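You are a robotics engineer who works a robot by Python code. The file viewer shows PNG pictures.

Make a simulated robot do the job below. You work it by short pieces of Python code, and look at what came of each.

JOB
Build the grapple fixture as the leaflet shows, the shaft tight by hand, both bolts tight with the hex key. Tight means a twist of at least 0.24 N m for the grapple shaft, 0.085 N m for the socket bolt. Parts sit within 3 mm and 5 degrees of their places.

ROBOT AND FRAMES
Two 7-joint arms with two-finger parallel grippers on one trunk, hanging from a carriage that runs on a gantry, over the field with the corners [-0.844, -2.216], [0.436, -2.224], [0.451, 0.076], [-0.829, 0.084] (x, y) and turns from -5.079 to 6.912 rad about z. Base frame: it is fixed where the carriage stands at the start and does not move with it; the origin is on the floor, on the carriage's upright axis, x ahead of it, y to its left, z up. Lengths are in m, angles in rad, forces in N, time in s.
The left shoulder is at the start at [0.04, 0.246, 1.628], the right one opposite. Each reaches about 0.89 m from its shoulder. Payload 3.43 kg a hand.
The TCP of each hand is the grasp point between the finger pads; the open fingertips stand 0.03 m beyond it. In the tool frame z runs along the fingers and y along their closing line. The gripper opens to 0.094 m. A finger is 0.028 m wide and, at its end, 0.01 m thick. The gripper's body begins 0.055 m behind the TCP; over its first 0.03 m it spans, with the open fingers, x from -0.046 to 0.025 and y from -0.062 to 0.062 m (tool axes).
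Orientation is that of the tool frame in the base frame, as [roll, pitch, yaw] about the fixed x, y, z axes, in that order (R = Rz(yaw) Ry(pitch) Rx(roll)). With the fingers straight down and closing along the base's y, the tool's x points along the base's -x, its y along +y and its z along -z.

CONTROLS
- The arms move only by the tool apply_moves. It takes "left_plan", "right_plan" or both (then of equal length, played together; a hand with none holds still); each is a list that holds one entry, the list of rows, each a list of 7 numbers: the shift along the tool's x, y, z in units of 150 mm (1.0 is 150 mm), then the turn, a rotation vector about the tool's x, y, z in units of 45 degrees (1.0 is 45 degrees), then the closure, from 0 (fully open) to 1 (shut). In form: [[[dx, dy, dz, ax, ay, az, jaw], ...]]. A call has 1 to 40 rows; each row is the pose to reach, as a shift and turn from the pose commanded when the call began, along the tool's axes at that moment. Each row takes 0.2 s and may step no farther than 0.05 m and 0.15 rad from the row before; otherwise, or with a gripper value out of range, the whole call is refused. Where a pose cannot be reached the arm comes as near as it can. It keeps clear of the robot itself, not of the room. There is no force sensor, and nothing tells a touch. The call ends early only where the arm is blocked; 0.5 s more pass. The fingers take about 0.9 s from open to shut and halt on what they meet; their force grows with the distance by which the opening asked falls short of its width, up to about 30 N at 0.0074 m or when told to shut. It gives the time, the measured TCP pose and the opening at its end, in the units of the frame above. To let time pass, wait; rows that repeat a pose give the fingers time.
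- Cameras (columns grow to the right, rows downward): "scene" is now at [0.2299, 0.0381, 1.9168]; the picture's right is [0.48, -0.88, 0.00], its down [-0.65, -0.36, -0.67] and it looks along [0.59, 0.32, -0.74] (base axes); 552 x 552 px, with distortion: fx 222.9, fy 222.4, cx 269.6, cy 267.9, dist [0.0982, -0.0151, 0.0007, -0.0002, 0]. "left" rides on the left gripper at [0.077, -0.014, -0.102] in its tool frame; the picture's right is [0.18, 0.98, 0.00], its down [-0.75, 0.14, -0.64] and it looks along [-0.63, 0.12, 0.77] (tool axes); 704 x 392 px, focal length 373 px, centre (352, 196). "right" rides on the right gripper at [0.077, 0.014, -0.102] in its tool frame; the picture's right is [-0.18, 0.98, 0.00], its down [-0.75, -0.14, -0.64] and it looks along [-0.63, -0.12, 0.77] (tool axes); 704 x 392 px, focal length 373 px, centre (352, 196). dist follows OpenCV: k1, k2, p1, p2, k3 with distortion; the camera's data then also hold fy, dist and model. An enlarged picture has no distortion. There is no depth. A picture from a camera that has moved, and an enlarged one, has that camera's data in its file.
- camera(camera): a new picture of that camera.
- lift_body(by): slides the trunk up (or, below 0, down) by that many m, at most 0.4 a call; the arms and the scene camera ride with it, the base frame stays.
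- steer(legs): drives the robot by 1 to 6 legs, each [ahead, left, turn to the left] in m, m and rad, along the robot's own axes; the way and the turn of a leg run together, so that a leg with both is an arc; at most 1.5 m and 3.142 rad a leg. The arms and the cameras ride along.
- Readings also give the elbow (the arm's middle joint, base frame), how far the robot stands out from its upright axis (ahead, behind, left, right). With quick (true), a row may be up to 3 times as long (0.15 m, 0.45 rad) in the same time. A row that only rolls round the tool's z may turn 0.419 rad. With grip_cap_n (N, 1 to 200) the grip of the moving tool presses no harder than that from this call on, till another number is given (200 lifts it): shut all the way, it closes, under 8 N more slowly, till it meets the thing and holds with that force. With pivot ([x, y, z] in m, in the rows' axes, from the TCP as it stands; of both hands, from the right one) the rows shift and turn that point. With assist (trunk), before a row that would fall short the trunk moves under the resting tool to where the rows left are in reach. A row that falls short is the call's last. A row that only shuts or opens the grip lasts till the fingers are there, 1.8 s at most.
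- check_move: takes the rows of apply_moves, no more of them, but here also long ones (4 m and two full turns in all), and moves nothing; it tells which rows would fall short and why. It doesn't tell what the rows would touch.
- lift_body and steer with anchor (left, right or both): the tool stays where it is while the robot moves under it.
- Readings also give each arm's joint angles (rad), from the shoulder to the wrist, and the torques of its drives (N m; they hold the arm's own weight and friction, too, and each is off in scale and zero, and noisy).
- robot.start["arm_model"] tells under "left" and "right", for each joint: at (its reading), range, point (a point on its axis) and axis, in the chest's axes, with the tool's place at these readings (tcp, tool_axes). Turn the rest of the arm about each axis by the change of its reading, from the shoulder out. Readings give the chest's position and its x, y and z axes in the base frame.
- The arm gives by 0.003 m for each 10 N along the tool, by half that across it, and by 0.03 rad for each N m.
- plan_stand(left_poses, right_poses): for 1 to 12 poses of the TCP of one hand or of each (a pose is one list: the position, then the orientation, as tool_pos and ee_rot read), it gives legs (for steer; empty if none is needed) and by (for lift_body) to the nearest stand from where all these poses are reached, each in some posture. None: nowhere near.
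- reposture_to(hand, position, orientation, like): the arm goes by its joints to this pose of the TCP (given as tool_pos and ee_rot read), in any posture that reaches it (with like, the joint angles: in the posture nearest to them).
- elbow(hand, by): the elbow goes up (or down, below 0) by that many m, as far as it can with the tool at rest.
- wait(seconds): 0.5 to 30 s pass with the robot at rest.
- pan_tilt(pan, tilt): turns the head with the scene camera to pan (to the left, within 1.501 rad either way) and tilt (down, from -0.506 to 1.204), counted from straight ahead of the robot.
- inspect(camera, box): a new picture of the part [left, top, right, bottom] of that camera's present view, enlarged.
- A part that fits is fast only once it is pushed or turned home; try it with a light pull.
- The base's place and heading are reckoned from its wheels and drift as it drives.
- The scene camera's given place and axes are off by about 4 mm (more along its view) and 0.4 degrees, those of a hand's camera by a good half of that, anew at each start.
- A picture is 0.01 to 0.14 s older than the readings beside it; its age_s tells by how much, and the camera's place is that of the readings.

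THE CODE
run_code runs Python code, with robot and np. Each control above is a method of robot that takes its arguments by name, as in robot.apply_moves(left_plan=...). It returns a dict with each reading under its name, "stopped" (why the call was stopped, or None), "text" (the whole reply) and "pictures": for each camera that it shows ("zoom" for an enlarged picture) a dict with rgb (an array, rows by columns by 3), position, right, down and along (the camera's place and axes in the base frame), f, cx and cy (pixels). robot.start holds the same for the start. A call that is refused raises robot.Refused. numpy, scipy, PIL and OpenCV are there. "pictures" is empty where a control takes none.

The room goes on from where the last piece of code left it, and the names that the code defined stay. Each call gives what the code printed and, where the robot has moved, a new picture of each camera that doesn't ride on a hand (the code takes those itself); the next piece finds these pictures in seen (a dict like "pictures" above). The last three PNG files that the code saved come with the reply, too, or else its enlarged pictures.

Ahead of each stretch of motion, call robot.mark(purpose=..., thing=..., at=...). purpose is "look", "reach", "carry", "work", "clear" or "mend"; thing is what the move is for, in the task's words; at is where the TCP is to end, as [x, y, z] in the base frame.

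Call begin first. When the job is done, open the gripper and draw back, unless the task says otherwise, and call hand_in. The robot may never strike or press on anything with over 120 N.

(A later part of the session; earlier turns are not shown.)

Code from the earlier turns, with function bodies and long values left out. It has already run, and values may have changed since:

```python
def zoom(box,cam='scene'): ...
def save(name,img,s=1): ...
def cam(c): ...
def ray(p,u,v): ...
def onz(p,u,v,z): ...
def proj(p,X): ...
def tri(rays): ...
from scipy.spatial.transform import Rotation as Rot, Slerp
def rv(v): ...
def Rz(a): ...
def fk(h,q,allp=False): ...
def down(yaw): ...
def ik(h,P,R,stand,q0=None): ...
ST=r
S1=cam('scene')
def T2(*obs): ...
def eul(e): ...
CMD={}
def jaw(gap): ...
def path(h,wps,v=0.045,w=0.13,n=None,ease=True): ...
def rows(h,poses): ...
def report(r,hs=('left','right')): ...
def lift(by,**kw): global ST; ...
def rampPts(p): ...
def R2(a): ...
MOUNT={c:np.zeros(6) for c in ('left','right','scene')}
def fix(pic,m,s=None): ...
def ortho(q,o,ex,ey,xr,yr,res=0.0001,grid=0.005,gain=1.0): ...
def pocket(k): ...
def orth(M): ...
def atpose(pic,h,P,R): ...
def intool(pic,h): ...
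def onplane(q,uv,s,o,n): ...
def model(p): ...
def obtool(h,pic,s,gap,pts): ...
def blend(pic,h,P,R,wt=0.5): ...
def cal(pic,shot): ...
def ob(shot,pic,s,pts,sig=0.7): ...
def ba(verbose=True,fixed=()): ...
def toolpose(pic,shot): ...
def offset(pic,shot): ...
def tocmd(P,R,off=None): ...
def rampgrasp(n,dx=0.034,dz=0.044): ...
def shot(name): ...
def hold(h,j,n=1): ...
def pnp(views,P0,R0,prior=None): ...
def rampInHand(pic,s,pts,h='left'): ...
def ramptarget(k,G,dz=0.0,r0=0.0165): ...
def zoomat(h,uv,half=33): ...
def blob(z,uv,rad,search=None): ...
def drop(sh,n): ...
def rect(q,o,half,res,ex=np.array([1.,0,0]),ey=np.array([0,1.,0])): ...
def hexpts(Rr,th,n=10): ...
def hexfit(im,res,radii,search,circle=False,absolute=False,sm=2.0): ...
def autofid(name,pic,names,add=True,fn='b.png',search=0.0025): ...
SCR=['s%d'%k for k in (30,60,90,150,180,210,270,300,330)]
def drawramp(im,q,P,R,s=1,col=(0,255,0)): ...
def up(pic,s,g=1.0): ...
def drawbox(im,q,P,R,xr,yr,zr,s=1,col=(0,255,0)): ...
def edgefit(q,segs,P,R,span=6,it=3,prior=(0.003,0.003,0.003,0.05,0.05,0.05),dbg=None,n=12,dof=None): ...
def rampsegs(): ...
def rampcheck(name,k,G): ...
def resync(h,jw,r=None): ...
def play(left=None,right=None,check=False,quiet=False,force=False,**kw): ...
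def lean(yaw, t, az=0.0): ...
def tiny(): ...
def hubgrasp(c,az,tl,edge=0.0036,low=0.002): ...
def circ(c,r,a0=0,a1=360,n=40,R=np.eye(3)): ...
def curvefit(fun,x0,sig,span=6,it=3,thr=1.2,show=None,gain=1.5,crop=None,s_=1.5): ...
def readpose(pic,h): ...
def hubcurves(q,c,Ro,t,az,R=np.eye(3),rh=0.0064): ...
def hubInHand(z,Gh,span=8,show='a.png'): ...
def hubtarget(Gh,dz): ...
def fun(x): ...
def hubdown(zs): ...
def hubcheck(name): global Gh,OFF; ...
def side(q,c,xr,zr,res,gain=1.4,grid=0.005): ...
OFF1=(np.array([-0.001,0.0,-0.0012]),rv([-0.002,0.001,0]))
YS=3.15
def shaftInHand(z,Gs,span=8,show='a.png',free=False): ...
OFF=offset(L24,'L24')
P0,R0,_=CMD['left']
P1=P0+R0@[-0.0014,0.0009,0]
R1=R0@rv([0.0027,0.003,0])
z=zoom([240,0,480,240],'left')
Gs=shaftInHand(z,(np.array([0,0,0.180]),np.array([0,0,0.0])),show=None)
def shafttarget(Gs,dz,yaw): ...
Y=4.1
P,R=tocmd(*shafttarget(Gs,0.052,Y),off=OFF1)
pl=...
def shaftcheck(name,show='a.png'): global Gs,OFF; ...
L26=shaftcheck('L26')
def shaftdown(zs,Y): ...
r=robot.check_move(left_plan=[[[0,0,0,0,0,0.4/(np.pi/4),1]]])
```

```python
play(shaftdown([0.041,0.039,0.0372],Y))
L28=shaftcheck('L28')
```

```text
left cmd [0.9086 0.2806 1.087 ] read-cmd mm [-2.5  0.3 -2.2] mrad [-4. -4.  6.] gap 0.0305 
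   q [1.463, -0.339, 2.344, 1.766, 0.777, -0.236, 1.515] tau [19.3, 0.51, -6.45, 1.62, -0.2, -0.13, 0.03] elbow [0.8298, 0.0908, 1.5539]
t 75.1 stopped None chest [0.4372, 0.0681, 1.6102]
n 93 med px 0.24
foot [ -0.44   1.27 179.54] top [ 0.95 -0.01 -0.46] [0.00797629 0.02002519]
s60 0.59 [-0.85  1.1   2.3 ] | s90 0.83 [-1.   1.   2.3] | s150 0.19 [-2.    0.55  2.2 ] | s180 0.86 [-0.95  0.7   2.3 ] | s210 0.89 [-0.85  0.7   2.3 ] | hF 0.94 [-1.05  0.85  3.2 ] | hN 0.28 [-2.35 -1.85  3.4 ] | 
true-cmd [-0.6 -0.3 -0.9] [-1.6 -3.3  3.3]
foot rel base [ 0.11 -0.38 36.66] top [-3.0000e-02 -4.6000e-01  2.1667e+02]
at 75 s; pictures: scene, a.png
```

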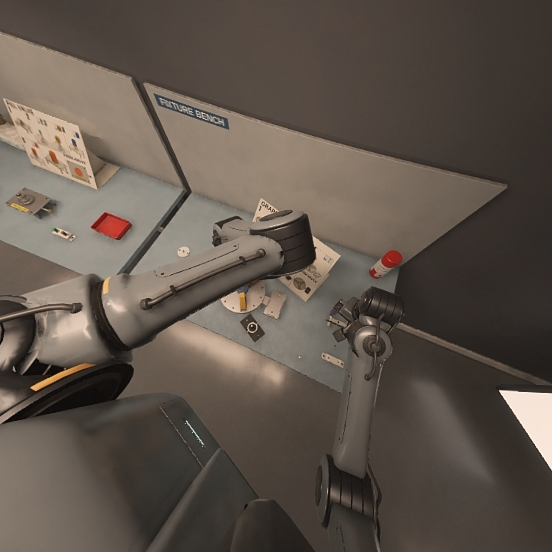

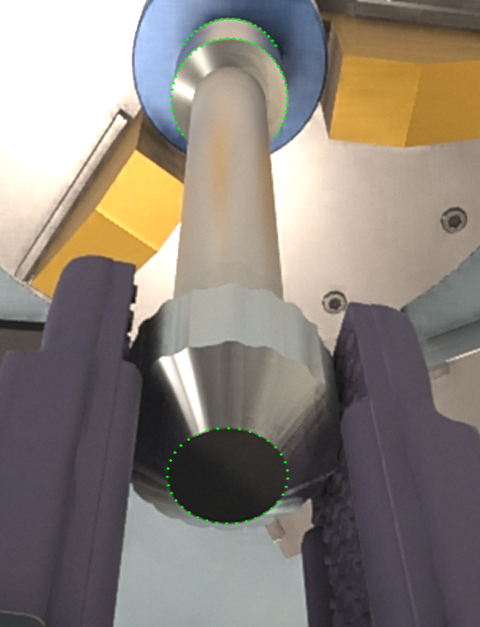

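```python
play(shaftdown([0.035,0.0335],Y))
L29=shaftcheck('L29')
```

```text
left cmd [0.9086 0.281  1.0839] read-cmd mm [-1.3  1.7 -1.6] mrad [-4. -5.  5.] gap 0.0305 
   q [1.456, -0.333, 2.344, 1.758, 0.773, -0.237, 1.517] tau [19.28, 0.87, -6.31, 1.47, -0.14, -0.11, 0.0] elbow [0.8317, 0.0944, 1.5522]
t 75.8 stopped None chest [0.4372, 0.0681, 1.6102]
n 93 med px 0.22
foot [ -0.6    1.31 179.57] top [ 0.96  0.01 -0.43] [0.00797629 0.02002519]
s60 0.82 [-0.3  0.7  2.3] | s90 0.84 [-0.4  0.6  2.3] | s150 0.11 [-1.9   0.45  2.3 ] | s180 0.88 [-0.35  0.5   2.3 ] | s210 0.89 [-0.3  0.5  2.3] | hF 0.93 [-0.4  0.7  3.2] | hN 0.3 [ 0.15 -0.55  3.2 ] | 
true-cmd [-0.3  0.3 -0.8] [-1. -3.  4.]
foot rel base [ 0.18  0.54 33.54] top [  0.33   0.58 213.55]
at 76 s; pictures: scene, a.png
```

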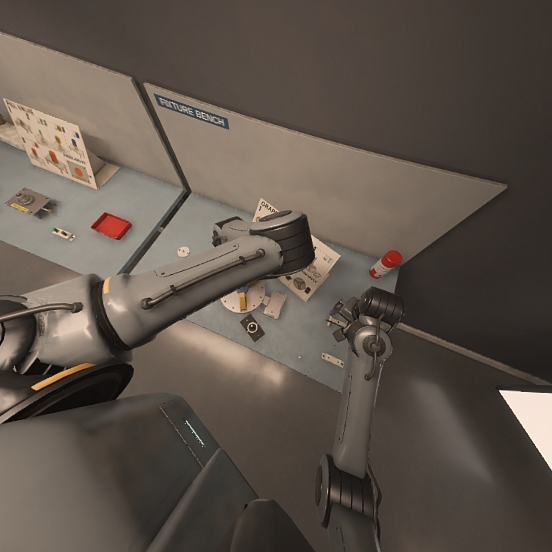

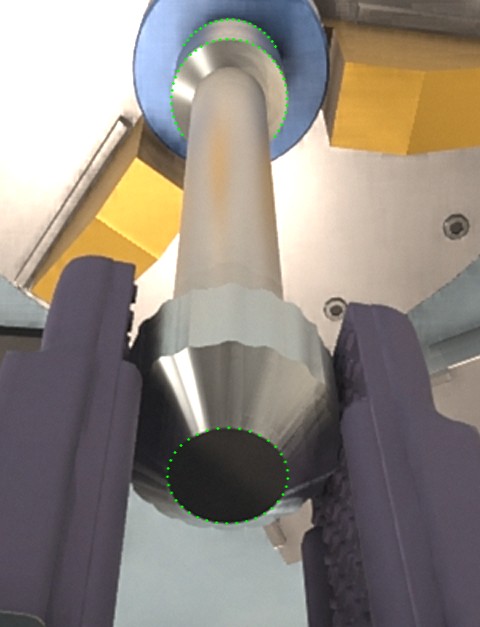

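```python
OFF=(np.array([-0.0004,0.0001,-0.0008]),OFF[1])
play(shaftdown([0.0315,0.030,0.029],Y))
L30=shaftcheck('L30')
```

```text
left cmd [0.9084 0.2806 1.0793] read-cmd mm [-1.8  1.7  0.9] mrad [-5. -4.  6.] gap 0.0305 
   q [1.45, -0.332, 2.346, 1.751, 0.771, -0.237, 1.52] tau [16.72, 0.75, -5.21, 0.62, -0.62, -0.31, 0.09] elbow [0.832, 0.0938, 1.5497]
t 76.5 stopped None chest [0.4374, 0.0681, 1.6104]
n 94 med px 0.22
foot [ -0.51   0.88 179.8 ] top [ 0.85  0.04 -0.2 ] [0.00797629 0.02002519]
s60 0.85 [-0.75  1.    2.3 ] | s90 0.82 [-0.8   1.05  2.3 ] | s150 0.08 [-0.45  0.45  2.2 ] | s180 0.88 [-1.1  1.1  2.3] | s210 0.89 [-1.1  1.   2.3] | hF 0.94 [-1.3   1.45  3.2 ] | hN 0.3 [0.05 1.25 3.3 ] | 
true-cmd [0.1 0.  1.5] [-2.4 -2.5  4.2]
foot rel base [ 1.200e-01 -2.000e-02  3.112e+01] top [ 4.7000e-01 -1.9000e-01  2.1112e+02]
at 77 s; pictures: scene, a.png
```

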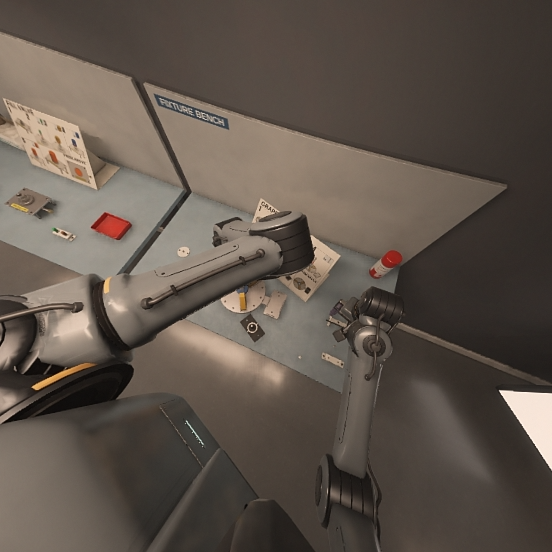

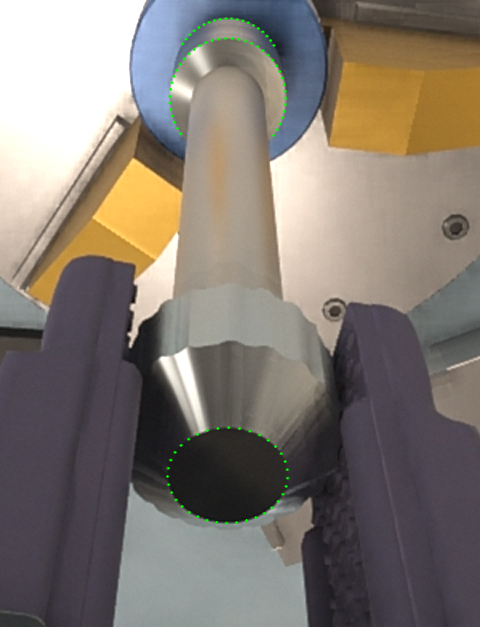

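```python
def rollrows(h,angs,jw=None,dz=None):
    P,R,j=CMD[h]; j=j if jw is None else jw
    return [(P+(R[:,2]*(dz*a/angs[-1]) if dz else 0),R@rv([0,0,a]),j) for a in angs]
def steps(tot,mx=0.41):
    n=int(np.ceil(abs(tot)/mx-1e-9))+1; w=np.ones(n); w[0]=0.55; w[-1]=0.45
    return list(np.cumsum(w)/w.sum()*tot)
def pre(h,first,f):
    sv=CMD[h]; CMD[h]=list(first[-1])
    try: return first+f()
    finally: CMD[h]=sv
o=pocket(0)[0]
P1,R1=tocmd([o[0],o[1],0],down(Y),off=(np.array([-0.0002,0.0001,0]),rv([-0.002,-0.0025,0.004]))); P1[2]=CMD['left'][0][2]+0.0003
print((P1-CMD['left'][0])*1000,Rot.from_matrix(R1@CMD['left'][1].T).as_rotvec()*1000)
pl=pre('left',[(P1,R1,1.0)],lambda:rollrows('left',steps(4.1,0.33)))
robot.mark(purpose='work',thing='grapple shaft',at=P1.tolist())
play(pl)
L31=shaftcheck('L31')
```

```text
[0.3287528  0.80915473 0.3       ] [-1.01913624e+01 -1.34191447e+00 -8.73838226e-04]
Traceback (most recent call last):
  File "code64", line 17, in <module>
    play(pl)
    ~~~~^^^^
  File "code43", line 17, in play
    if 'every row' not in t and not force: raise RuntimeError(t)
                                           ^^^^^^^^^^^^^^^^^^^^^
RuntimeError: left hand would fall short: row 12, 13, 14, 15 (row 12: joint 3, 7 at its end (1 is at the shoulder); short by 0.001 m and 1.309 rad; another posture of the arm reaches the last pose; with assist the robot looks for a place from which the rows are in reach)
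at 77 s; pictures: scene
```

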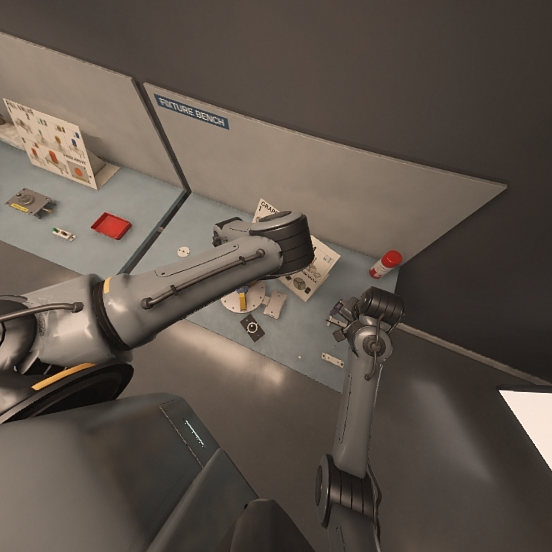

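```python
def rows(h,poses):
    P0,R0,_=CMD[h]; out=[]; prev=np.zeros(3)
    for P,R,j in poses:
        v=Rot.from_matrix(R0.T@R).as_rotvec(); a=np.linalg.norm(v)
        if a>1e-6:
            c=[v*(1+k*2*np.pi/a) for k in (-2,-1,0,1)]; v=min(c,key=lambda x:np.linalg.norm(x-prev))
        prev=v; out.append([float(x) for x in np.r_[R0.T@(P-P0)/0.15,v/(np.pi/4),np.clip(j,0,1)]])
    return out
print(np.round(rows('left',pl),3)[-6:])
play(pl,check=True)
play(rollrows('left',steps(4.1,0.33)),check=True); tiny()
```

```text
[[ 6.000e-03 -1.000e-03 -2.000e-03 -1.600e-02  9.000e-03  3.433e+00
   1.000e+00]
 [ 6.000e-03 -1.000e-03 -2.000e-03 -1.500e-02  1.200e-02  3.835e+00
   1.000e+00]
 [ 6.000e-03 -1.000e-03 -2.000e-03 -1.500e-02  1.600e-02  4.236e+00
   1.000e+00]
 [ 6.000e-03 -1.000e-03 -2.000e-03 -1.300e-02  2.100e-02  4.638e+00
   1.000e+00]
 [ 6.000e-03 -1.000e-03 -2.000e-03 -1.100e-02  2.600e-02  5.040e+00
   1.000e+00]
 [ 6.000e-03 -1.000e-03 -2.000e-03 -1.000e-02  2.800e-02  5.220e+00
   1.000e+00]]
15 rows: every row is in reach
14 rows: every row is in reach
at 77 s; pictures: scene, t.png
```

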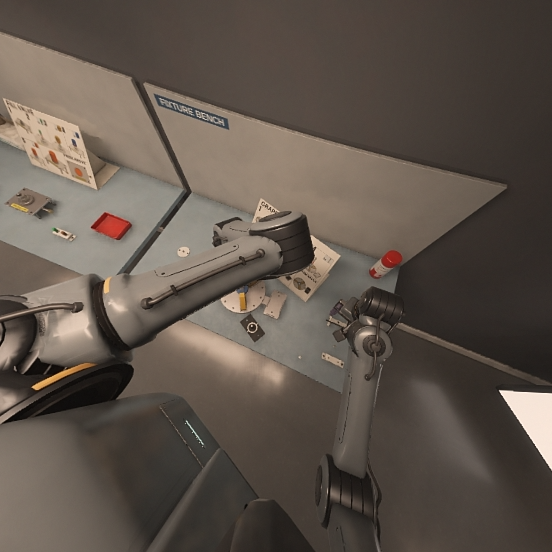

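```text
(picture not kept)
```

```python
robot.mark(purpose='work',thing='grapple shaft',at=P1.tolist())
play(pl)
L31=shaftcheck('L31')
```

```text
left cmd [0.9088 0.2814 1.0796] read-cmd mm [-0.6  1.6 -0.4] mrad [-1. -4. -4.] gap 0.0305 
   q [1.325, -0.419, 2.15, 1.726, 0.922, -0.321, -2.494] tau [16.21, 0.39, -5.99, 2.69, -0.05, 0.26, -0.04] elbow [0.8077, 0.0747, 1.5132]
t 79.9 stopped None chest [0.4375, 0.068, 1.6102]
n 88 med px 0.21
foot [ 1.0500e+00 -5.0000e-02  1.7953e+02] top [ 0.79  0.11 -0.47] [0.00797629 0.02002519]
s210 0.93 [-1.2  0.4  2.3] | s270 0.05 [1.55 2.1  2.2 ] | s300 0.92 [-1.3   0.15  2.3 ] | s330 0.92 [-1.2  0.1  2.3] | hF 0.95 [-1.2   0.55  3.3 ] | 
true-cmd [0.6 0.1 0.3] [-1.8 -3.4 -1.9]
foot rel base [-6.000e-02  3.000e-02  3.049e+01] top [4.0000e-02 1.5000e-01 2.1049e+02]
at 80 s; pictures: scene, a.png
```

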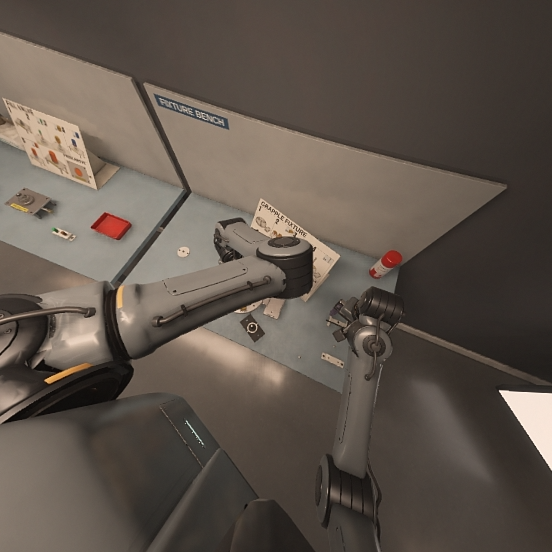

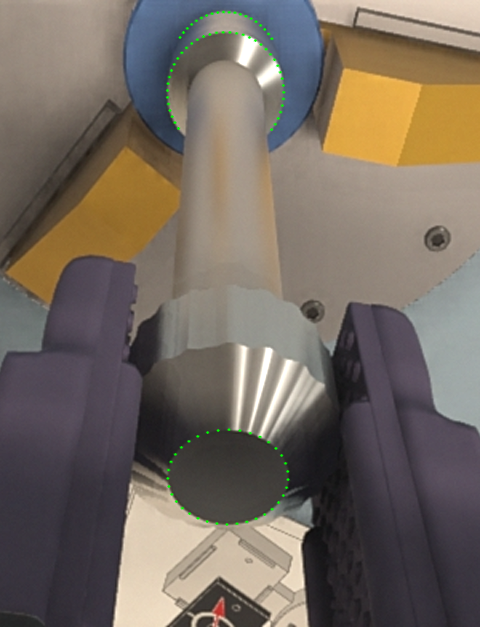

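```python
def stroke(h,back,fwd,jo,dz):
    a=hold(h,jo)
    a=pre(h,a,lambda:rollrows(h,steps(-back),jo))
    a=pre(h,a,lambda:hold(h,1.0))
    return pre(h,a,lambda:rollrows(h,steps(fwd),1.0,dz))
pl=stroke('left',5.2,5.2,jaw(0.041),0.0012); print(len(pl))
try: play(pl,grip_cap_n=15)
except robot.Refused as e: print('refused',e)
else: L32=shaftcheck('L32')
```

```text
30
left cmd [0.9088 0.2814 1.0784] read-cmd mm [-1.6  1.8 -1.1] mrad [-1.  2.  0.] gap 0.0305 
   q [1.319, -0.412, 2.159, 1.714, 0.913, -0.316, -2.489] tau [17.2, 1.04, -7.06, 3.63, -0.61, 0.28, -0.03] elbow [0.8105, 0.0772, 1.5119]
t 88.0 stopped None chest [0.4378, 0.0688, 1.6129]
n 91 med px 0.19
foot [-7.1000e-01 -1.6000e-01  1.7839e+02] top [-0.11  0.11 -1.61] [0.00797629 0.02002519]
s210 0.94 [1.1  0.35 2.3 ] | s270 0.27 [ 2.1 -0.8  2.3] | s300 0.94 [1.15 0.8  2.3 ] | s330 0.92 [1.  0.9 2.3] | hF 0.96 [1.15 0.2  3.3 ] | 
true-cmd [-0.3  0.1 -0.8] [-0.8  0.8 -1. ]
foot rel base [5.000e-02 1.000e-02 2.928e+01] top [5.0000e-02 6.0000e-02 2.0928e+02]
at 88 s; pictures: scene, a.png
```

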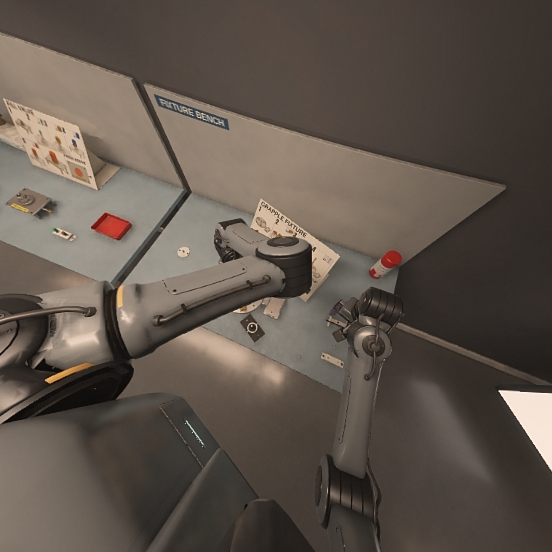

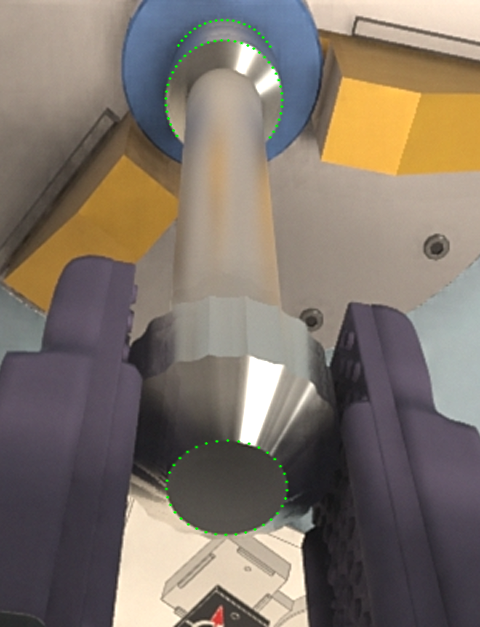

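```python
play(stroke('left',5.2,5.2,jaw(0.041),0.0012),grip_cap_n=15)
L33=shaftcheck('L33',show=None)
play(stroke('left',5.2,5.2,jaw(0.041),0.0012),grip_cap_n=15)
L34=shaftcheck('L34')
```

```text
left cmd [0.9088 0.2814 1.0772] read-cmd mm [-1.7  1.8 -1. ] mrad [-0. -3. -3.] gap 0.0306 
   q [1.323, -0.414, 2.161, 1.721, 0.913, -0.319, -2.492] tau [17.76, 1.09, -6.48, 2.3, -0.09, -0.08, 0.04] elbow [0.8093, 0.0755, 1.5161]
t 95.7 stopped None chest [0.437, 0.0687, 1.6102]
n 91 med px 0.24
foot [-4.1000e-01  3.0000e-02  1.7815e+02] top [-0.29  0.08 -1.85] [0.00797629 0.02002519]
s210 0.94 [0.45 0.4  2.3 ] | s270 0.18 [2.  2.5 2.2] | s300 0.93 [0.35 0.85 2.3 ] | s330 0.92 [0.2 0.9 2.3] | hF 0.96 [0.6  0.15 3.3 ] | 
true-cmd [-0.5 -0.  -0.6] [-1.4 -1.  -1.6]
foot rel base [-0.1  -0.05 28.43] top [ 5.0000e-02 -1.0000e-01  2.0843e+02]
left cmd [0.9088 0.2814 1.076 ] read-cmd mm [-2.3  1.5 -1.2] mrad [-1.  0.  3.] gap 0.0309 
   q [1.326, -0.414, 2.162, 1.723, 0.913, -0.314, -2.491] tau [17.24, 1.35, -6.61, 2.77, -0.37, 0.22, 0.07] elbow [0.8105, 0.0741, 1.5129]
t 103.8 stopped None chest [0.4375, 0.0687, 1.6076]
n 95 med px 0.22
foot [ -1.1   -0.24 178.37] top [-0.71  0.12 -1.63] [0.00797629 0.02002519]
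s210 0.93 [0.55 0.15 2.3 ] | s270 0.29 [ 0.45 -0.9   2.4 ] | s300 0.77 [0.65 0.55 2.3 ] | s330 0.92 [0.55 0.6  2.3 ] | hF 0.95 [ 0.6 -0.2  3.3] | 
true-cmd [-1.1  0.3 -0.8] [-1.1 -0.   1.3]
foot rel base [-0.18  0.05 26.85] top [-1.2000e-01  2.6000e-01  2.0685e+02]
at 104 s; pictures: scene, a.png
```

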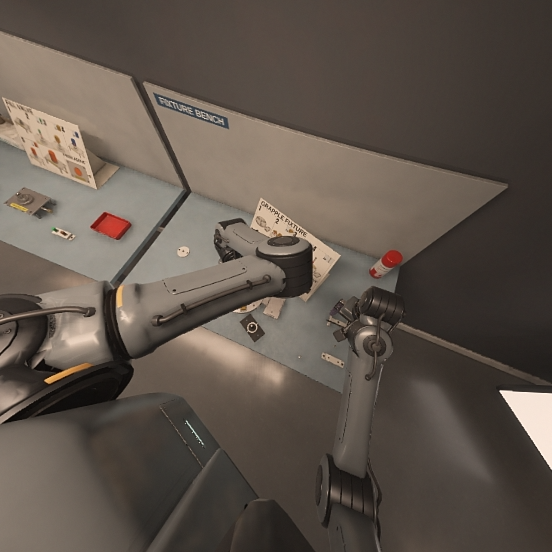

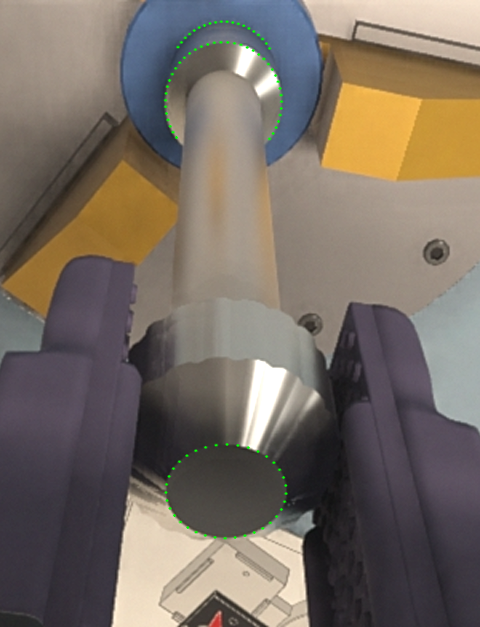

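```python
jo=jaw(0.041); P,R,_=CMD['left']
a=[(P,R,jo)]
a=pre('left',a,lambda:rollrows('left',steps(-5.2),jo))
a=pre('left',a,lambda:hold('left',1.0))
a=pre('left',a,lambda:rollrows('left',steps(1.6),1.0,0.0004))
def tq(h='left'): return ST[h+'_joint torques'][6]
def rollerr(h='left'): return round(Rot.from_matrix(CMD[h][1].T@eul(ST[h+'_ee_rot'])).as_rotvec()[2]*1000,1)
play(a,grip_cap_n=15,quiet=True); tot=1.6; print(tot,tq(),rollerr(),ST['left_finger_gap'],ST['left_joint angles'][6])
while tot<5.1 and abs(tq())<0.2:
    play(rollrows('left',[0.3,0.6],1.0,0.00012),quiet=True); tot+=0.6; print(round(tot,2),tq(),rollerr(),ST['left_finger_gap'],ST['left_joint angles'][6])
L35=shaftcheck('L35')
```

```text
1.6 0.01 2.4 0.0307 1.082
2.2 -0.02 -2.6 0.0307 0.517
2.8 -0.06 6.4 0.0307 -0.089
3.4 -0.06 -1.6 0.0308 -0.686
4.0 0.05 4.4 0.0308 -1.292
4.6 -0.06 1.4 0.0308 -1.89
5.2 -0.11 4.6 0.0308 -2.491
n 93 med px 0.25
foot [ -0.2   -0.24 178.54] top [ 0.18  0.1  -1.46] [0.00797629 0.02002519]
s210 0.94 [0.15 0.6  2.3 ] | s270 0.15 [ 2.45 -2.5   2.2 ] | s300 0.94 [-0.2   0.85  2.3 ] | s330 0.93 [-0.4  0.8  2.3] | hF 0.96 [0.45 0.45 3.3 ] | 
true-cmd [-0.1  0.2 -0.6] [-0.9  0.6 -4.1]
foot rel base [-0.18 -0.05 25.73] top [-1.0000e-02  8.0000e-02  2.0573e+02]
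at 115 s; pictures: scene, a.png
```

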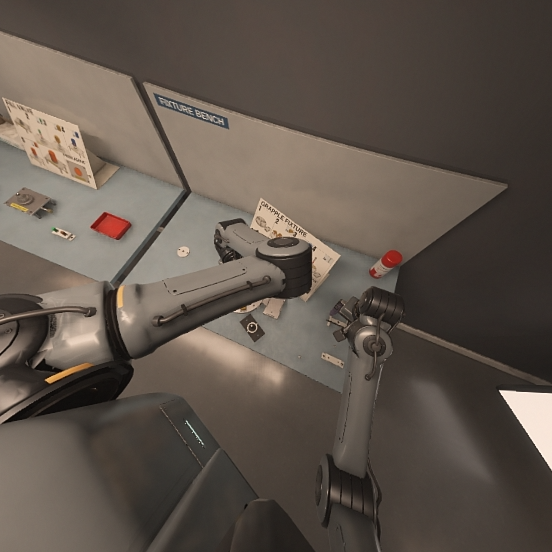

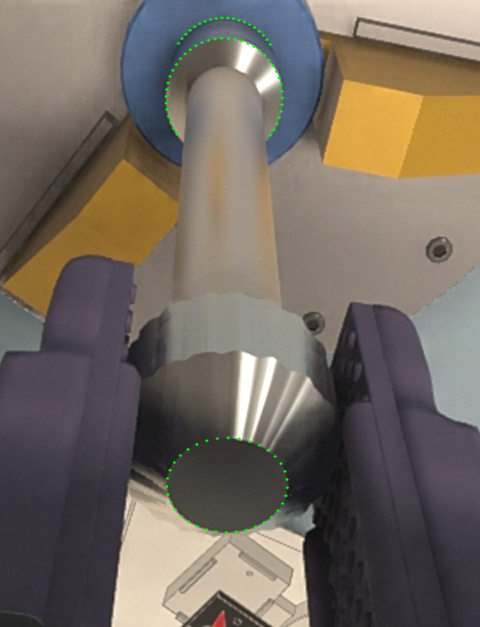

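```python
play(rollrows('left',[0.2,0.35],1.0,0.00005),quiet=True); print(tq(),rollerr(),ST['left_finger_gap'],ST['left_joint angles'])
L36=shaftcheck('L36')
```

```text
-0.25 -1.4 0.0308 [1.321, -0.41, 2.162, 1.714, 0.911, -0.316, -2.84]
n 96 med px 0.23
foot [-8.0000e-02  1.0000e-02  1.7865e+02] top [ 0.08  0.07 -1.35] [0.00797629 0.02002519]
s180 0.87 [0.1  0.05 2.3 ] | s210 0.94 [0.2 0.1 2.3] | s270 0.18 [-1.35  2.5   2.3 ] | s300 0.95 [0.2  0.35 2.3 ] | s330 0.94 [0.1 0.4 2.3] | hF 0.97 [0.2 0.  3.3] | 
true-cmd [-0.1  0.  -0.6] [-0.9 -0.5 -0.2]
foot rel base [-0.13  0.03 25.55] top [ 9.0000e-02 -7.0000e-02  2.0555e+02]
at 116 s; pictures: scene, a.png
```

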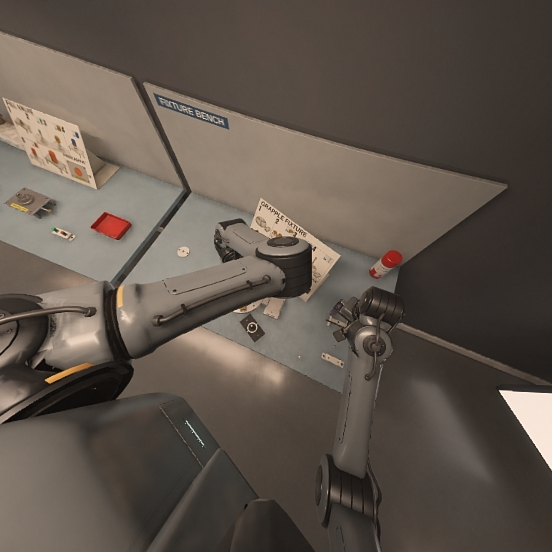

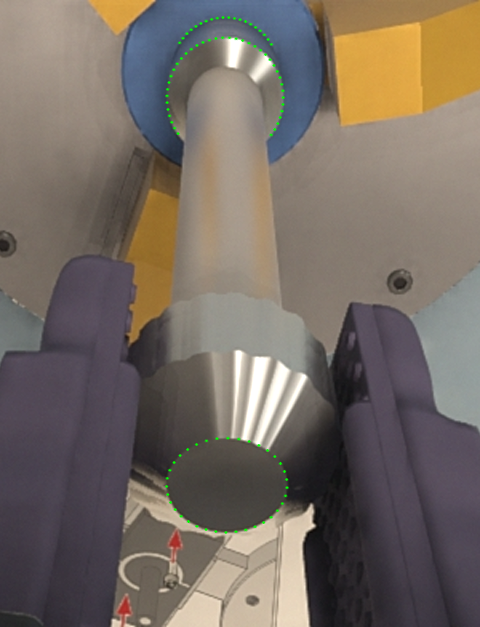

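```python
a=hold('left',jo)
a=pre('left',a,lambda:rollrows('left',steps(-1.1),jo))
a=pre('left',a,lambda:hold('left',1.0))
play(a,grip_cap_n=26,quiet=True); print(0,tq(),rollerr(),ST['left_finger_gap'],ST['left_joint angles'][6])
tot=0; ims=[zoom([300,110,420,230],'left')]
while tot<1.0 and abs(tq())<0.45:
    play(rollrows('left',[0.2],1.0),quiet=True); tot+=0.2; print(round(tot,2),tq(),rollerr(),ST['left_finger_gap'],ST['left_joint angles'][6])
    ims.append(zoom([300,110,420,230],'left'))
save('a.png',np.hstack([z['rgb'][:,210:490] for z in ims]))
```

```text
0 0.05 -4.6 0.0304 -1.859
0.2 -0.25 -7.6 0.0304 -2.026
0.4 -0.37 -8.6 0.0304 -2.201
0.6 -0.45 -12.6 0.0304 -2.372
at 120 s; pictures: scene, a.png
```

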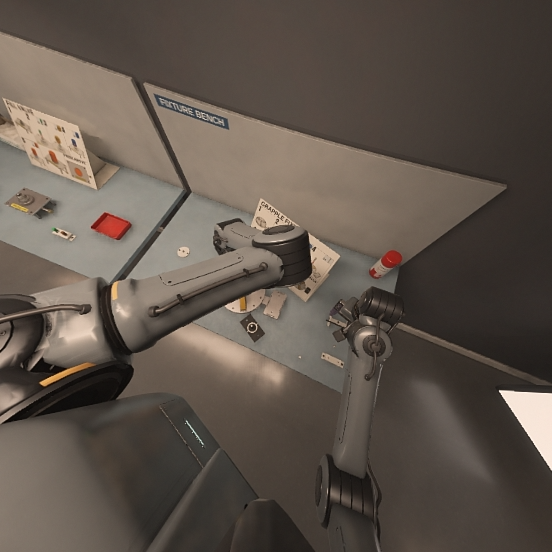

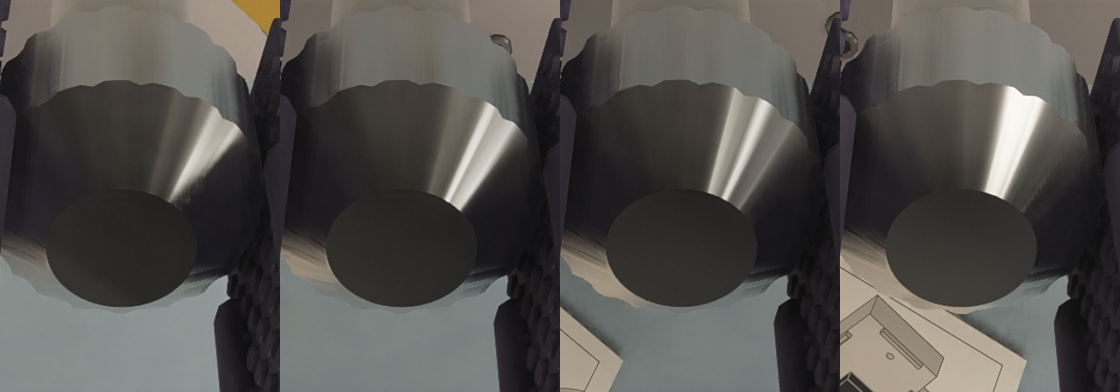

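```python
P0,R0,_=CMD['left']; jo=jaw(0.045)
robot.mark(purpose='clear',thing='grapple shaft',at=(P0+[0,0,0.057]).tolist())
play([(P0,R0,jo),(P0+[0,0,0.015],R0,jo),(P0+[0,0,0.042],R0,jo),(P0+[0,0,0.057],R0,jo)])
r=robot.elbow(hand='left',by=-0.24); ST=r; report(r,['left']); print(r['text'].split('time_s')[0])
S6=cam('scene'); z=zoom([236,195,352,311]); S6z=z; save('a.png',z['rgb'],1.6)
```

```text
left cmd [0.9088 0.2814 1.1318] read-cmd mm [-2.5  1.6 -0.2] mrad [-5. -2. -0.] gap 0.0456 
   q [1.497, -0.41, 2.218, 1.871, 0.935, -0.25, -2.475] tau [18.89, 0.03, -6.57, 1.6, 0.03, 0.04, 0.05] elbow [0.8203, 0.0725, 1.5682]
t 122.3 stopped None chest [0.4385, 0.0681, 1.6098]
left cmd [0.9088 0.2814 1.1318] read-cmd mm [-2.4  1.5 -0.3] mrad [-5.  0. -0.] gap 0.0456 
   q [1.497, -0.41, 2.218, 1.871, 0.935, -0.25, -2.475] tau [18.45, 0.67, -6.59, 1.51, -0.03, -0.05, 0.0] elbow [0.8203, 0.0725, 1.5682]
t 122.8 stopped None chest [0.4385, 0.0682, 1.6098]
at 123 s; pictures: scene, a.png
```

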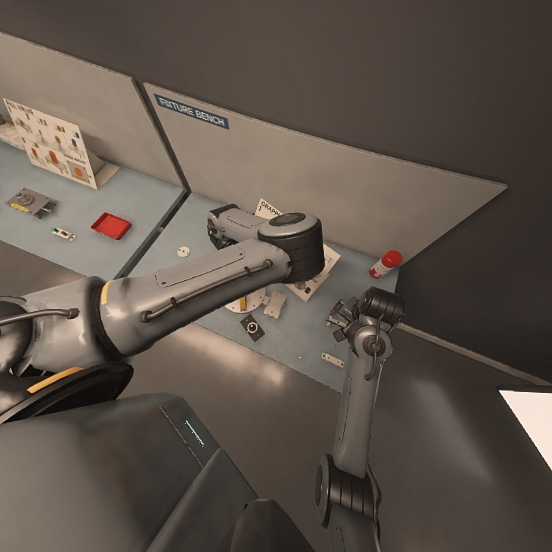

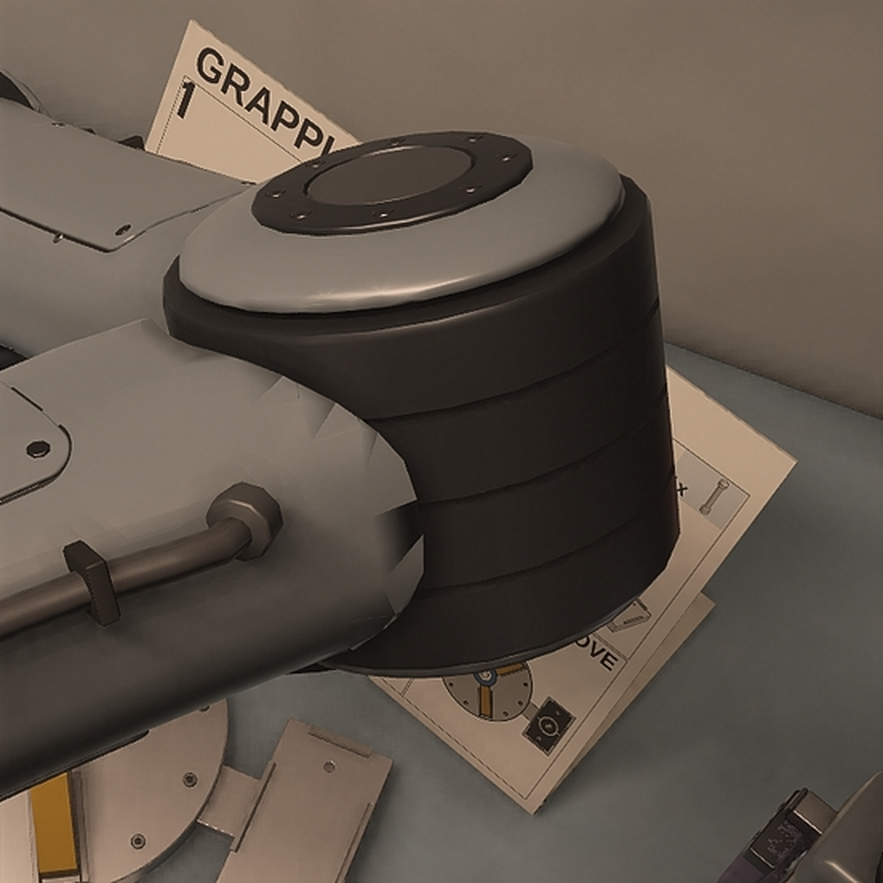

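```python
# leaflet geometry from earlier views
qa=cal(S1,'S1'); 
A=tri([ray(fix(S6z,MOUNT['scene']),796/1.6,462/1.6),ray(fix(robot.start['pictures']['scene'],MOUNT['scene']),825/2.2,588/2.2)])
print('leaf top right',A,'bottom right',onz(fix(S6z,MOUNT['scene']),533/1.6,813/1.6,0.85))
STAND=np.array([0.4397,0.067,-0.351])
def steer(a,l,th):
    global ST,STAND
    r0=np.array(ST['robot x, y, heading']); r=robot.steer(legs=[[a,l,th]]); ST=r; r1=np.array(r['robot x, y, heading']); d=r1-r0; print(r0,r1)
    for h in CMD:
        CMD[h][0]=np.r_[STAND[:2]+d[:2],0]+Rz(d[2])@(CMD[h][0]-np.r_[STAND[:2],0]); CMD[h][1]=Rz(d[2])@CMD[h][1]
    STAND=STAND+d; report(r)
robot.mark(purpose='reach',thing='target plate',at=[0.771,0.166,0.9])
steer(0.0,0.0,0.47)
q0=np.array(ST['left_joint angles'])
for Pp,yw in (([0.76,0.44,1.13],0.12),([0.78,0.42,1.13],0.12)):
    q1,e,_=ik('left',Pp,down(yw),(STAND[0],STAND[1],STAND[2],1.61),q0=np.array([-0.1,0.1,0.2,1.9,0,-1.8,0])); print(q1.round(2),e)
    print([(np.r_[STAND[:2],1.61]+Rz(STAND[2])@fk('left',q0+(q1-q0)*t)[0]).round(2) for t in np.linspace(0,1,9)])
```

```text
leaf top right (array([ 1.11224476, -0.0622677 ,  1.12096587]), [np.float64(0.0006575175591305721), np.float64(0.0006575175591305664)]) bottom right [ 0.97764696 -0.01450913  0.85      ]
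[ 0.4405  0.0661 -0.352 ] [0.4365 0.0684 0.124 ]
left cmd [0.7544 0.4748 1.1318] read-cmd mm [ 4.4 -2.5 -0.2] mrad [-3. -2. -6.] gap 0.0456 
   q [1.497, -0.41, 2.218, 1.871, 0.937, -0.251, -2.477] tau [18.8, -0.07, -6.57, 1.33, -0.02, 0.03, 0.04] elbow [0.7752, 0.2442, 1.5659]
right cmd [0.8989 0.0789 1.2106] read-cmd mm [ 2.3 -2.1 -0.1] mrad [-3. -1. -5.] gap 0.094 
   q [0.258, -0.082, -0.478, 1.695, 0.122, -1.965, 0.37] tau [12.68, -8.3, -0.12, 9.02, -0.02, 0.01, -0.13] elbow [0.6151, -0.1188, 1.2903]
t 124.4 stopped None chest [0.4385, 0.0684, 1.6098]
[-0.15  0.12  0.04  1.93  0.53 -1.81 -0.54] 2.2857158450235125e-05
[array([0.75, 0.47, 1.13]), array([0.72, 0.61, 1.15]), array([0.7 , 0.71, 1.2 ]), array([0.71, 0.78, 1.27]), array([0.75, 0.79, 1.32]), array([0.81, 0.75, 1.33]), array([0.85, 0.67, 1.29]), array([0.84, 0.56, 1.21]), array([0.76, 0.44, 1.13])]
[-0.11  0.12 -0.03  1.9   0.51 -1.81 -0.46] 2.234450452094556e-05
[array([0.75, 0.47, 1.13]), array([0.72, 0.61, 1.15]), array([0.71, 0.72, 1.21]), array([0.73, 0.78, 1.28]), array([0.78, 0.79, 1.33]), array([0.83, 0.74, 1.34]), array([0.87, 0.65, 1.3 ]), array([0.86, 0.54, 1.22]), array([0.78, 0.42, 1.13])]
at 124 s; pictures: scene
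```

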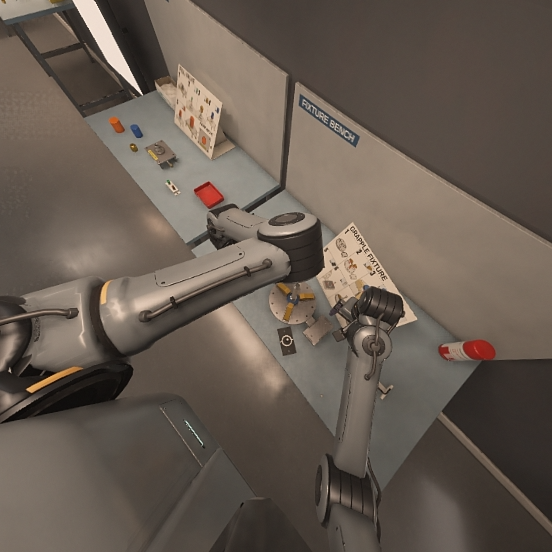

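```python
robot.mark(purpose='clear',thing='grapple shaft',at=[0.755,0.46,1.135])
Rp=down(0.12); Pp=np.array([0.755,0.46,1.135])
q1,e,_=ik('left',Pp,Rp,(STAND[0],STAND[1],STAND[2],1.61),q0=np.array([-0.1,0.1,0.2,1.9,0,-1.8,0])); print(q1.round(2))
try:
    r=robot.reposture_to(hand='left',position=Pp.tolist(),orientation=Rot.from_matrix(Rp).as_euler('xyz').tolist(),like=[-0.15,0.0,0.3,1.93,0.0,-1.8,-0.25]); ST=r
    CMD['left']=[Pp,Rp,CMD['left'][2]]; report(r)
except robot.Refused as e: print('refused',e)
```

```text
[-0.15  0.12  0.1   1.94  0.52 -1.83 -0.59]
refused it found no way there; nothing moved
at 124 s; pictures: scene
```

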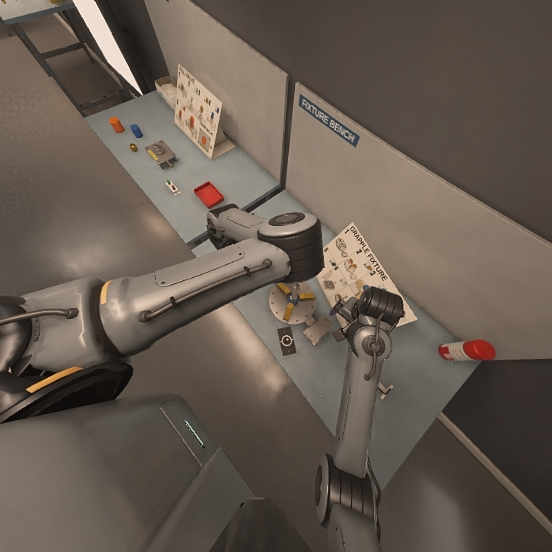

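```python
def jac(h,q):
    p0,R0=fk(h,q); J=np.zeros((6,7))
    for i in range(7):
        d=np.zeros(7); d[i]=1e-5; p,R=fk(h,q+d); J[:,i]=np.r_[p-p0,Rot.from_matrix(R@R0.T).as_rotvec()]/1e-5
    return J
def track(h,q,P,R,n=8):
    for _ in range(n):
        p,r=fk(h,q); q=q+np.linalg.pinv(jac(h,q))@np.clip(np.r_[P-p,Rot.from_matrix(R@r.T).as_rotvec()],-0.05,0.05)
    return q
q0=np.array(ST['left_joint angles']); p0,r0=fk('left',q0); print(p0)
for d in ([0,0,0],[0,0.06,0],[0,0.10,0],[-0.03,0.14,0],[0.0,0.10,-0.03]):
    q=track('left',q0,p0+d,r0,15); tr=[q]
    for k in range(80):
        nv=np.linalg.svd(jac('left',q))[2][-1]
        if fk('left',q+0.01*nv,True)[2][3][2]>fk('left',q-0.01*nv,True)[2][3][2]: nv=-nv
        q2=track('left',q+0.08*nv,p0+d,r0,2)
        if fk('left',q2,True)[2][3][2]>fk('left',q,True)[2][3][2]: break
        q=q2; tr.append(q)
    tr=np.array(tr); print(d,'min',tr.min(0).round(2),'max',tr.max(0).round(2),'end',q.round(2))
```

```text
[ 0.36592726  0.36246752 -0.47921019]
[0, 0, 0] min [ 0.34 -0.56  0.38  1.53  0.94 -1.27 -2.58] max [ 1.5  -0.01  2.22  1.87  2.7  -0.25 -2.16] end [ 0.34 -0.01  0.38  1.53  2.7  -1.27 -2.58]
[0, 0.06, 0] min [ 0.4  -0.39  0.53  1.44  0.99 -1.29 -2.57] max [ 1.46  0.04  2.16  1.79  2.52 -0.22 -2.26] end [ 0.4   0.04  0.53  1.44  2.52 -1.29 -2.55]
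[0, 0.1, 0] min [ 0.44 -0.28  0.61  1.36  1.02 -1.29 -2.62] max [ 1.44  0.08  2.13  1.71  2.38 -0.2  -2.29] end [ 0.44  0.08  0.61  1.36  2.38 -1.29 -2.49]
[-0.03, 0.14, 0] min [ 0.43 -0.17  0.73  1.36  1.06 -1.29 -2.72] max [ 1.41  0.13  2.1   1.7   2.37 -0.23 -2.42] end [ 0.43  0.13  0.73  1.36  2.37 -1.29 -2.61]
[0.0, 0.1, -0.03] min [ 0.39 -0.27  0.58  1.32  0.98 -1.37 -2.57] max [ 1.38  0.05  2.16  1.63  2.12 -0.22 -2.12] end [ 0.39  0.05  0.58  1.32  2.12 -1.37 -2.2 ]
at 124 s; pictures: none, as the robot has not moved
```

```python
def swivel(h,q,P,R):
    tr=[q]
    for k in range(80):
        nv=np.linalg.svd(jac(h,q))[2][-1]
        if fk(h,q+0.01*nv,True)[2][3][2]>fk(h,q-0.01*nv,True)[2][3][2]: nv=-nv
        q2=track(h,q+0.08*nv,P,R,2)
        if fk(h,q2,True)[2][3][2]>fk(h,q,True)[2][3][2]: break
        q=q2; tr.append(q)
    return np.array(tr)
for d,tl,az in (([0.03,0.12,0.0],0.45,0.3),([0.03,0.14,0.0],0.5,0.6),([0.05,0.12,0.01],0.55,0.0)):
    R=rv(np.array([np.sin(az),-np.cos(az),0])*tl)@r0
    q=track('left',q0,p0+d,R,25); tr=swivel('left',q,p0+d,R); qe=tr[-1]
    pts=np.array([fk('left',q0+(qe-q0)*t)[0] for t in np.linspace(0,1,15)])
    dev=max(np.min(np.linalg.norm(p-np.linspace(p0,p0+d,20),axis=1)) for p in pts)
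    print(d,tl,az,'start',q.round(2),'min',tr.min(0).round(2),'max',tr.max(0).round(2),'end',qe.round(2),'dev',round(dev,2))
```

```text
[0.03, 0.12, 0.0] 0.45 0.3 start [ 1.42 -0.16  2.2   1.83  0.82 -0.74 -2.63] min [-0.04 -0.41  0.82  1.8  -0.82 -1.35 -2.63] max [ 1.42 -0.05  2.2   1.87  1.03 -0.74  0.51] end [-0.04 -0.05  0.82  1.83 -0.82 -1.27  0.51] dev 0.26
[0.03, 0.14, 0.0] 0.5 0.6 start [ 1.39 -0.24  2.2   1.84  0.58 -0.72 -2.43] min [-0.11 -0.46  0.64  1.83 -0.09 -1.24 -2.43] max [ 1.39 -0.07  2.2   1.87  0.76 -0.72 -0.06] end [-0.11 -0.07  0.64  1.86 -0.09 -1.24 -0.06] dev 0.23
[0.05, 0.12, 0.01] 0.55 0.0 start [ 1.45 -0.    2.23  1.75  1.04 -0.77 -2.85] min [ 0.05 -0.39  0.93  1.72 -1.24 -1.43 -2.85] max [ 1.45  0.02  2.23  1.83  1.24 -0.77  0.84] end [ 0.05  0.02  0.93  1.72 -1.24 -1.13  0.84] dev 0.28
at 124 s; pictures: none, as the robot has not moved
```

```python
for h in CMD:
    CMD[h][0]=np.array(ST[h+'_tool_pos'])-[-0.0015,0.0015,0]; CMD[h][1]=rv([0,0,-0.005])@CMD[h][1]
d=np.array([0.04,0.18,0.0]); tl,az=0.42,0.35
R=rv(np.array([np.sin(az),-np.cos(az),0])*tl)@r0
q=track('left',q0,p0+d,R,25); tr=swivel('left',q,p0+d,R); print(tr.min(0).round(2),tr.max(0).round(2),tr[-1].round(2))
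Pp=CMD['left'][0]+Rz(0.12)@d; Rp=lean(0.13,tl,az+0.12)
robot.mark(purpose='clear',thing='grapple shaft',at=Pp.tolist())
play(path('left',[(Pp,Rp,None)]))
dz=ST['left_elbow'][2]-1.29
if dz>0.05:
    r=robot.elbow(hand='left',by=-float(dz)); ST=r; report(r,['left'])
```

```text
[ 0.09 -0.23  0.94  1.63 -0.72 -1.38 -2.66] [ 1.4  -0.    2.15  1.73  1.1  -0.62  0.28] [ 0.09 -0.    0.94  1.68 -0.72 -1.33  0.28]
left cmd [0.7785 0.6543 1.1316] read-cmd mm [-2.4  1.  -1.9] mrad [-3. -6. -0.] gap 0.0456 
   q [1.183, -0.131, 1.89, 1.634, 0.988, -0.782, -2.918] tau [18.03, 2.65, -7.63, 3.38, -0.5, -0.47, 0.05] elbow [0.7592, 0.3399, 1.4757]
t 126.2 stopped None chest [0.4378, 0.0685, 1.611]
left cmd [0.7785 0.6543 1.1316] read-cmd mm [-0.9  2.3 -2.1] mrad [-3. -2. -1.] gap 0.0456 
   q [0.293, -0.183, 0.956, 1.703, 0.471, -1.358, -1.452] tau [12.25, 5.3, -2.9, 9.2, -0.62, 0.21, -0.02] elbow [0.5667, 0.2988, 1.291]
t 128.4 stopped None chest [0.438, 0.0675, 1.6088]
at 128 s; pictures: scene
```

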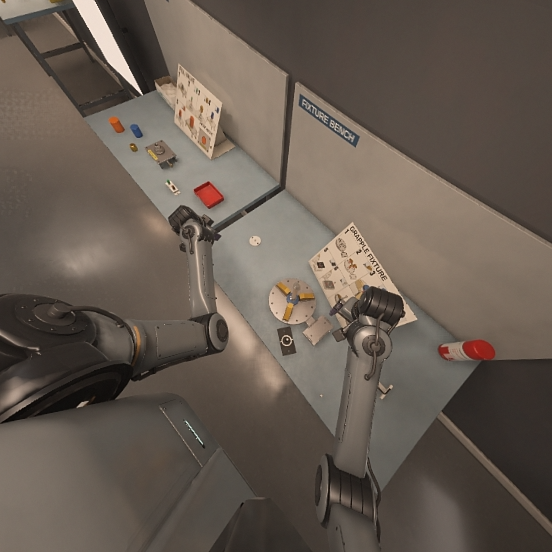

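```python
robot.mark(purpose='reach',thing='target plate',at=[0.771,0.166,0.908])
R4=shot('R4'); R4a=zoom([150,0,620,260],'right')
lift(-0.12)
R5=shot('R5'); S7=cam('scene'); S7a=zoom([250,275,350,375])
save('a.png',R5['rgb'],1.6); save('b.png',S7a['rgb'],1.8); save('c.png',R4['rgb'],1.2)
```

```text
left cmd [0.7785 0.6543 1.0116] read-cmd mm [-0.8  1.3 -1.3] mrad [-2. -5. -1.] gap 0.0456 
   q [0.288, -0.183, 0.955, 1.707, 0.452, -1.36, -1.433] tau [12.35, 5.34, -3.01, 8.65, -0.63, 0.19, -0.04] elbow [0.5686, 0.2954, 1.17]
right cmd [0.9027 0.0753 1.0905] read-cmd mm [-0.7 -0.6  0. ] mrad [ 1. -1.  1.] gap 0.094 
   q [0.258, -0.08, -0.478, 1.696, 0.127, -1.965, 0.365] tau [12.63, -7.81, -0.43, 8.5, 0.03, 0.01, -0.12] elbow [0.6144, -0.1181, 1.1754]
t 130.4 stopped None chest [0.4378, 0.0674, 1.4903]
at 130 s; pictures: scene, a.png, b.png, c.png
```

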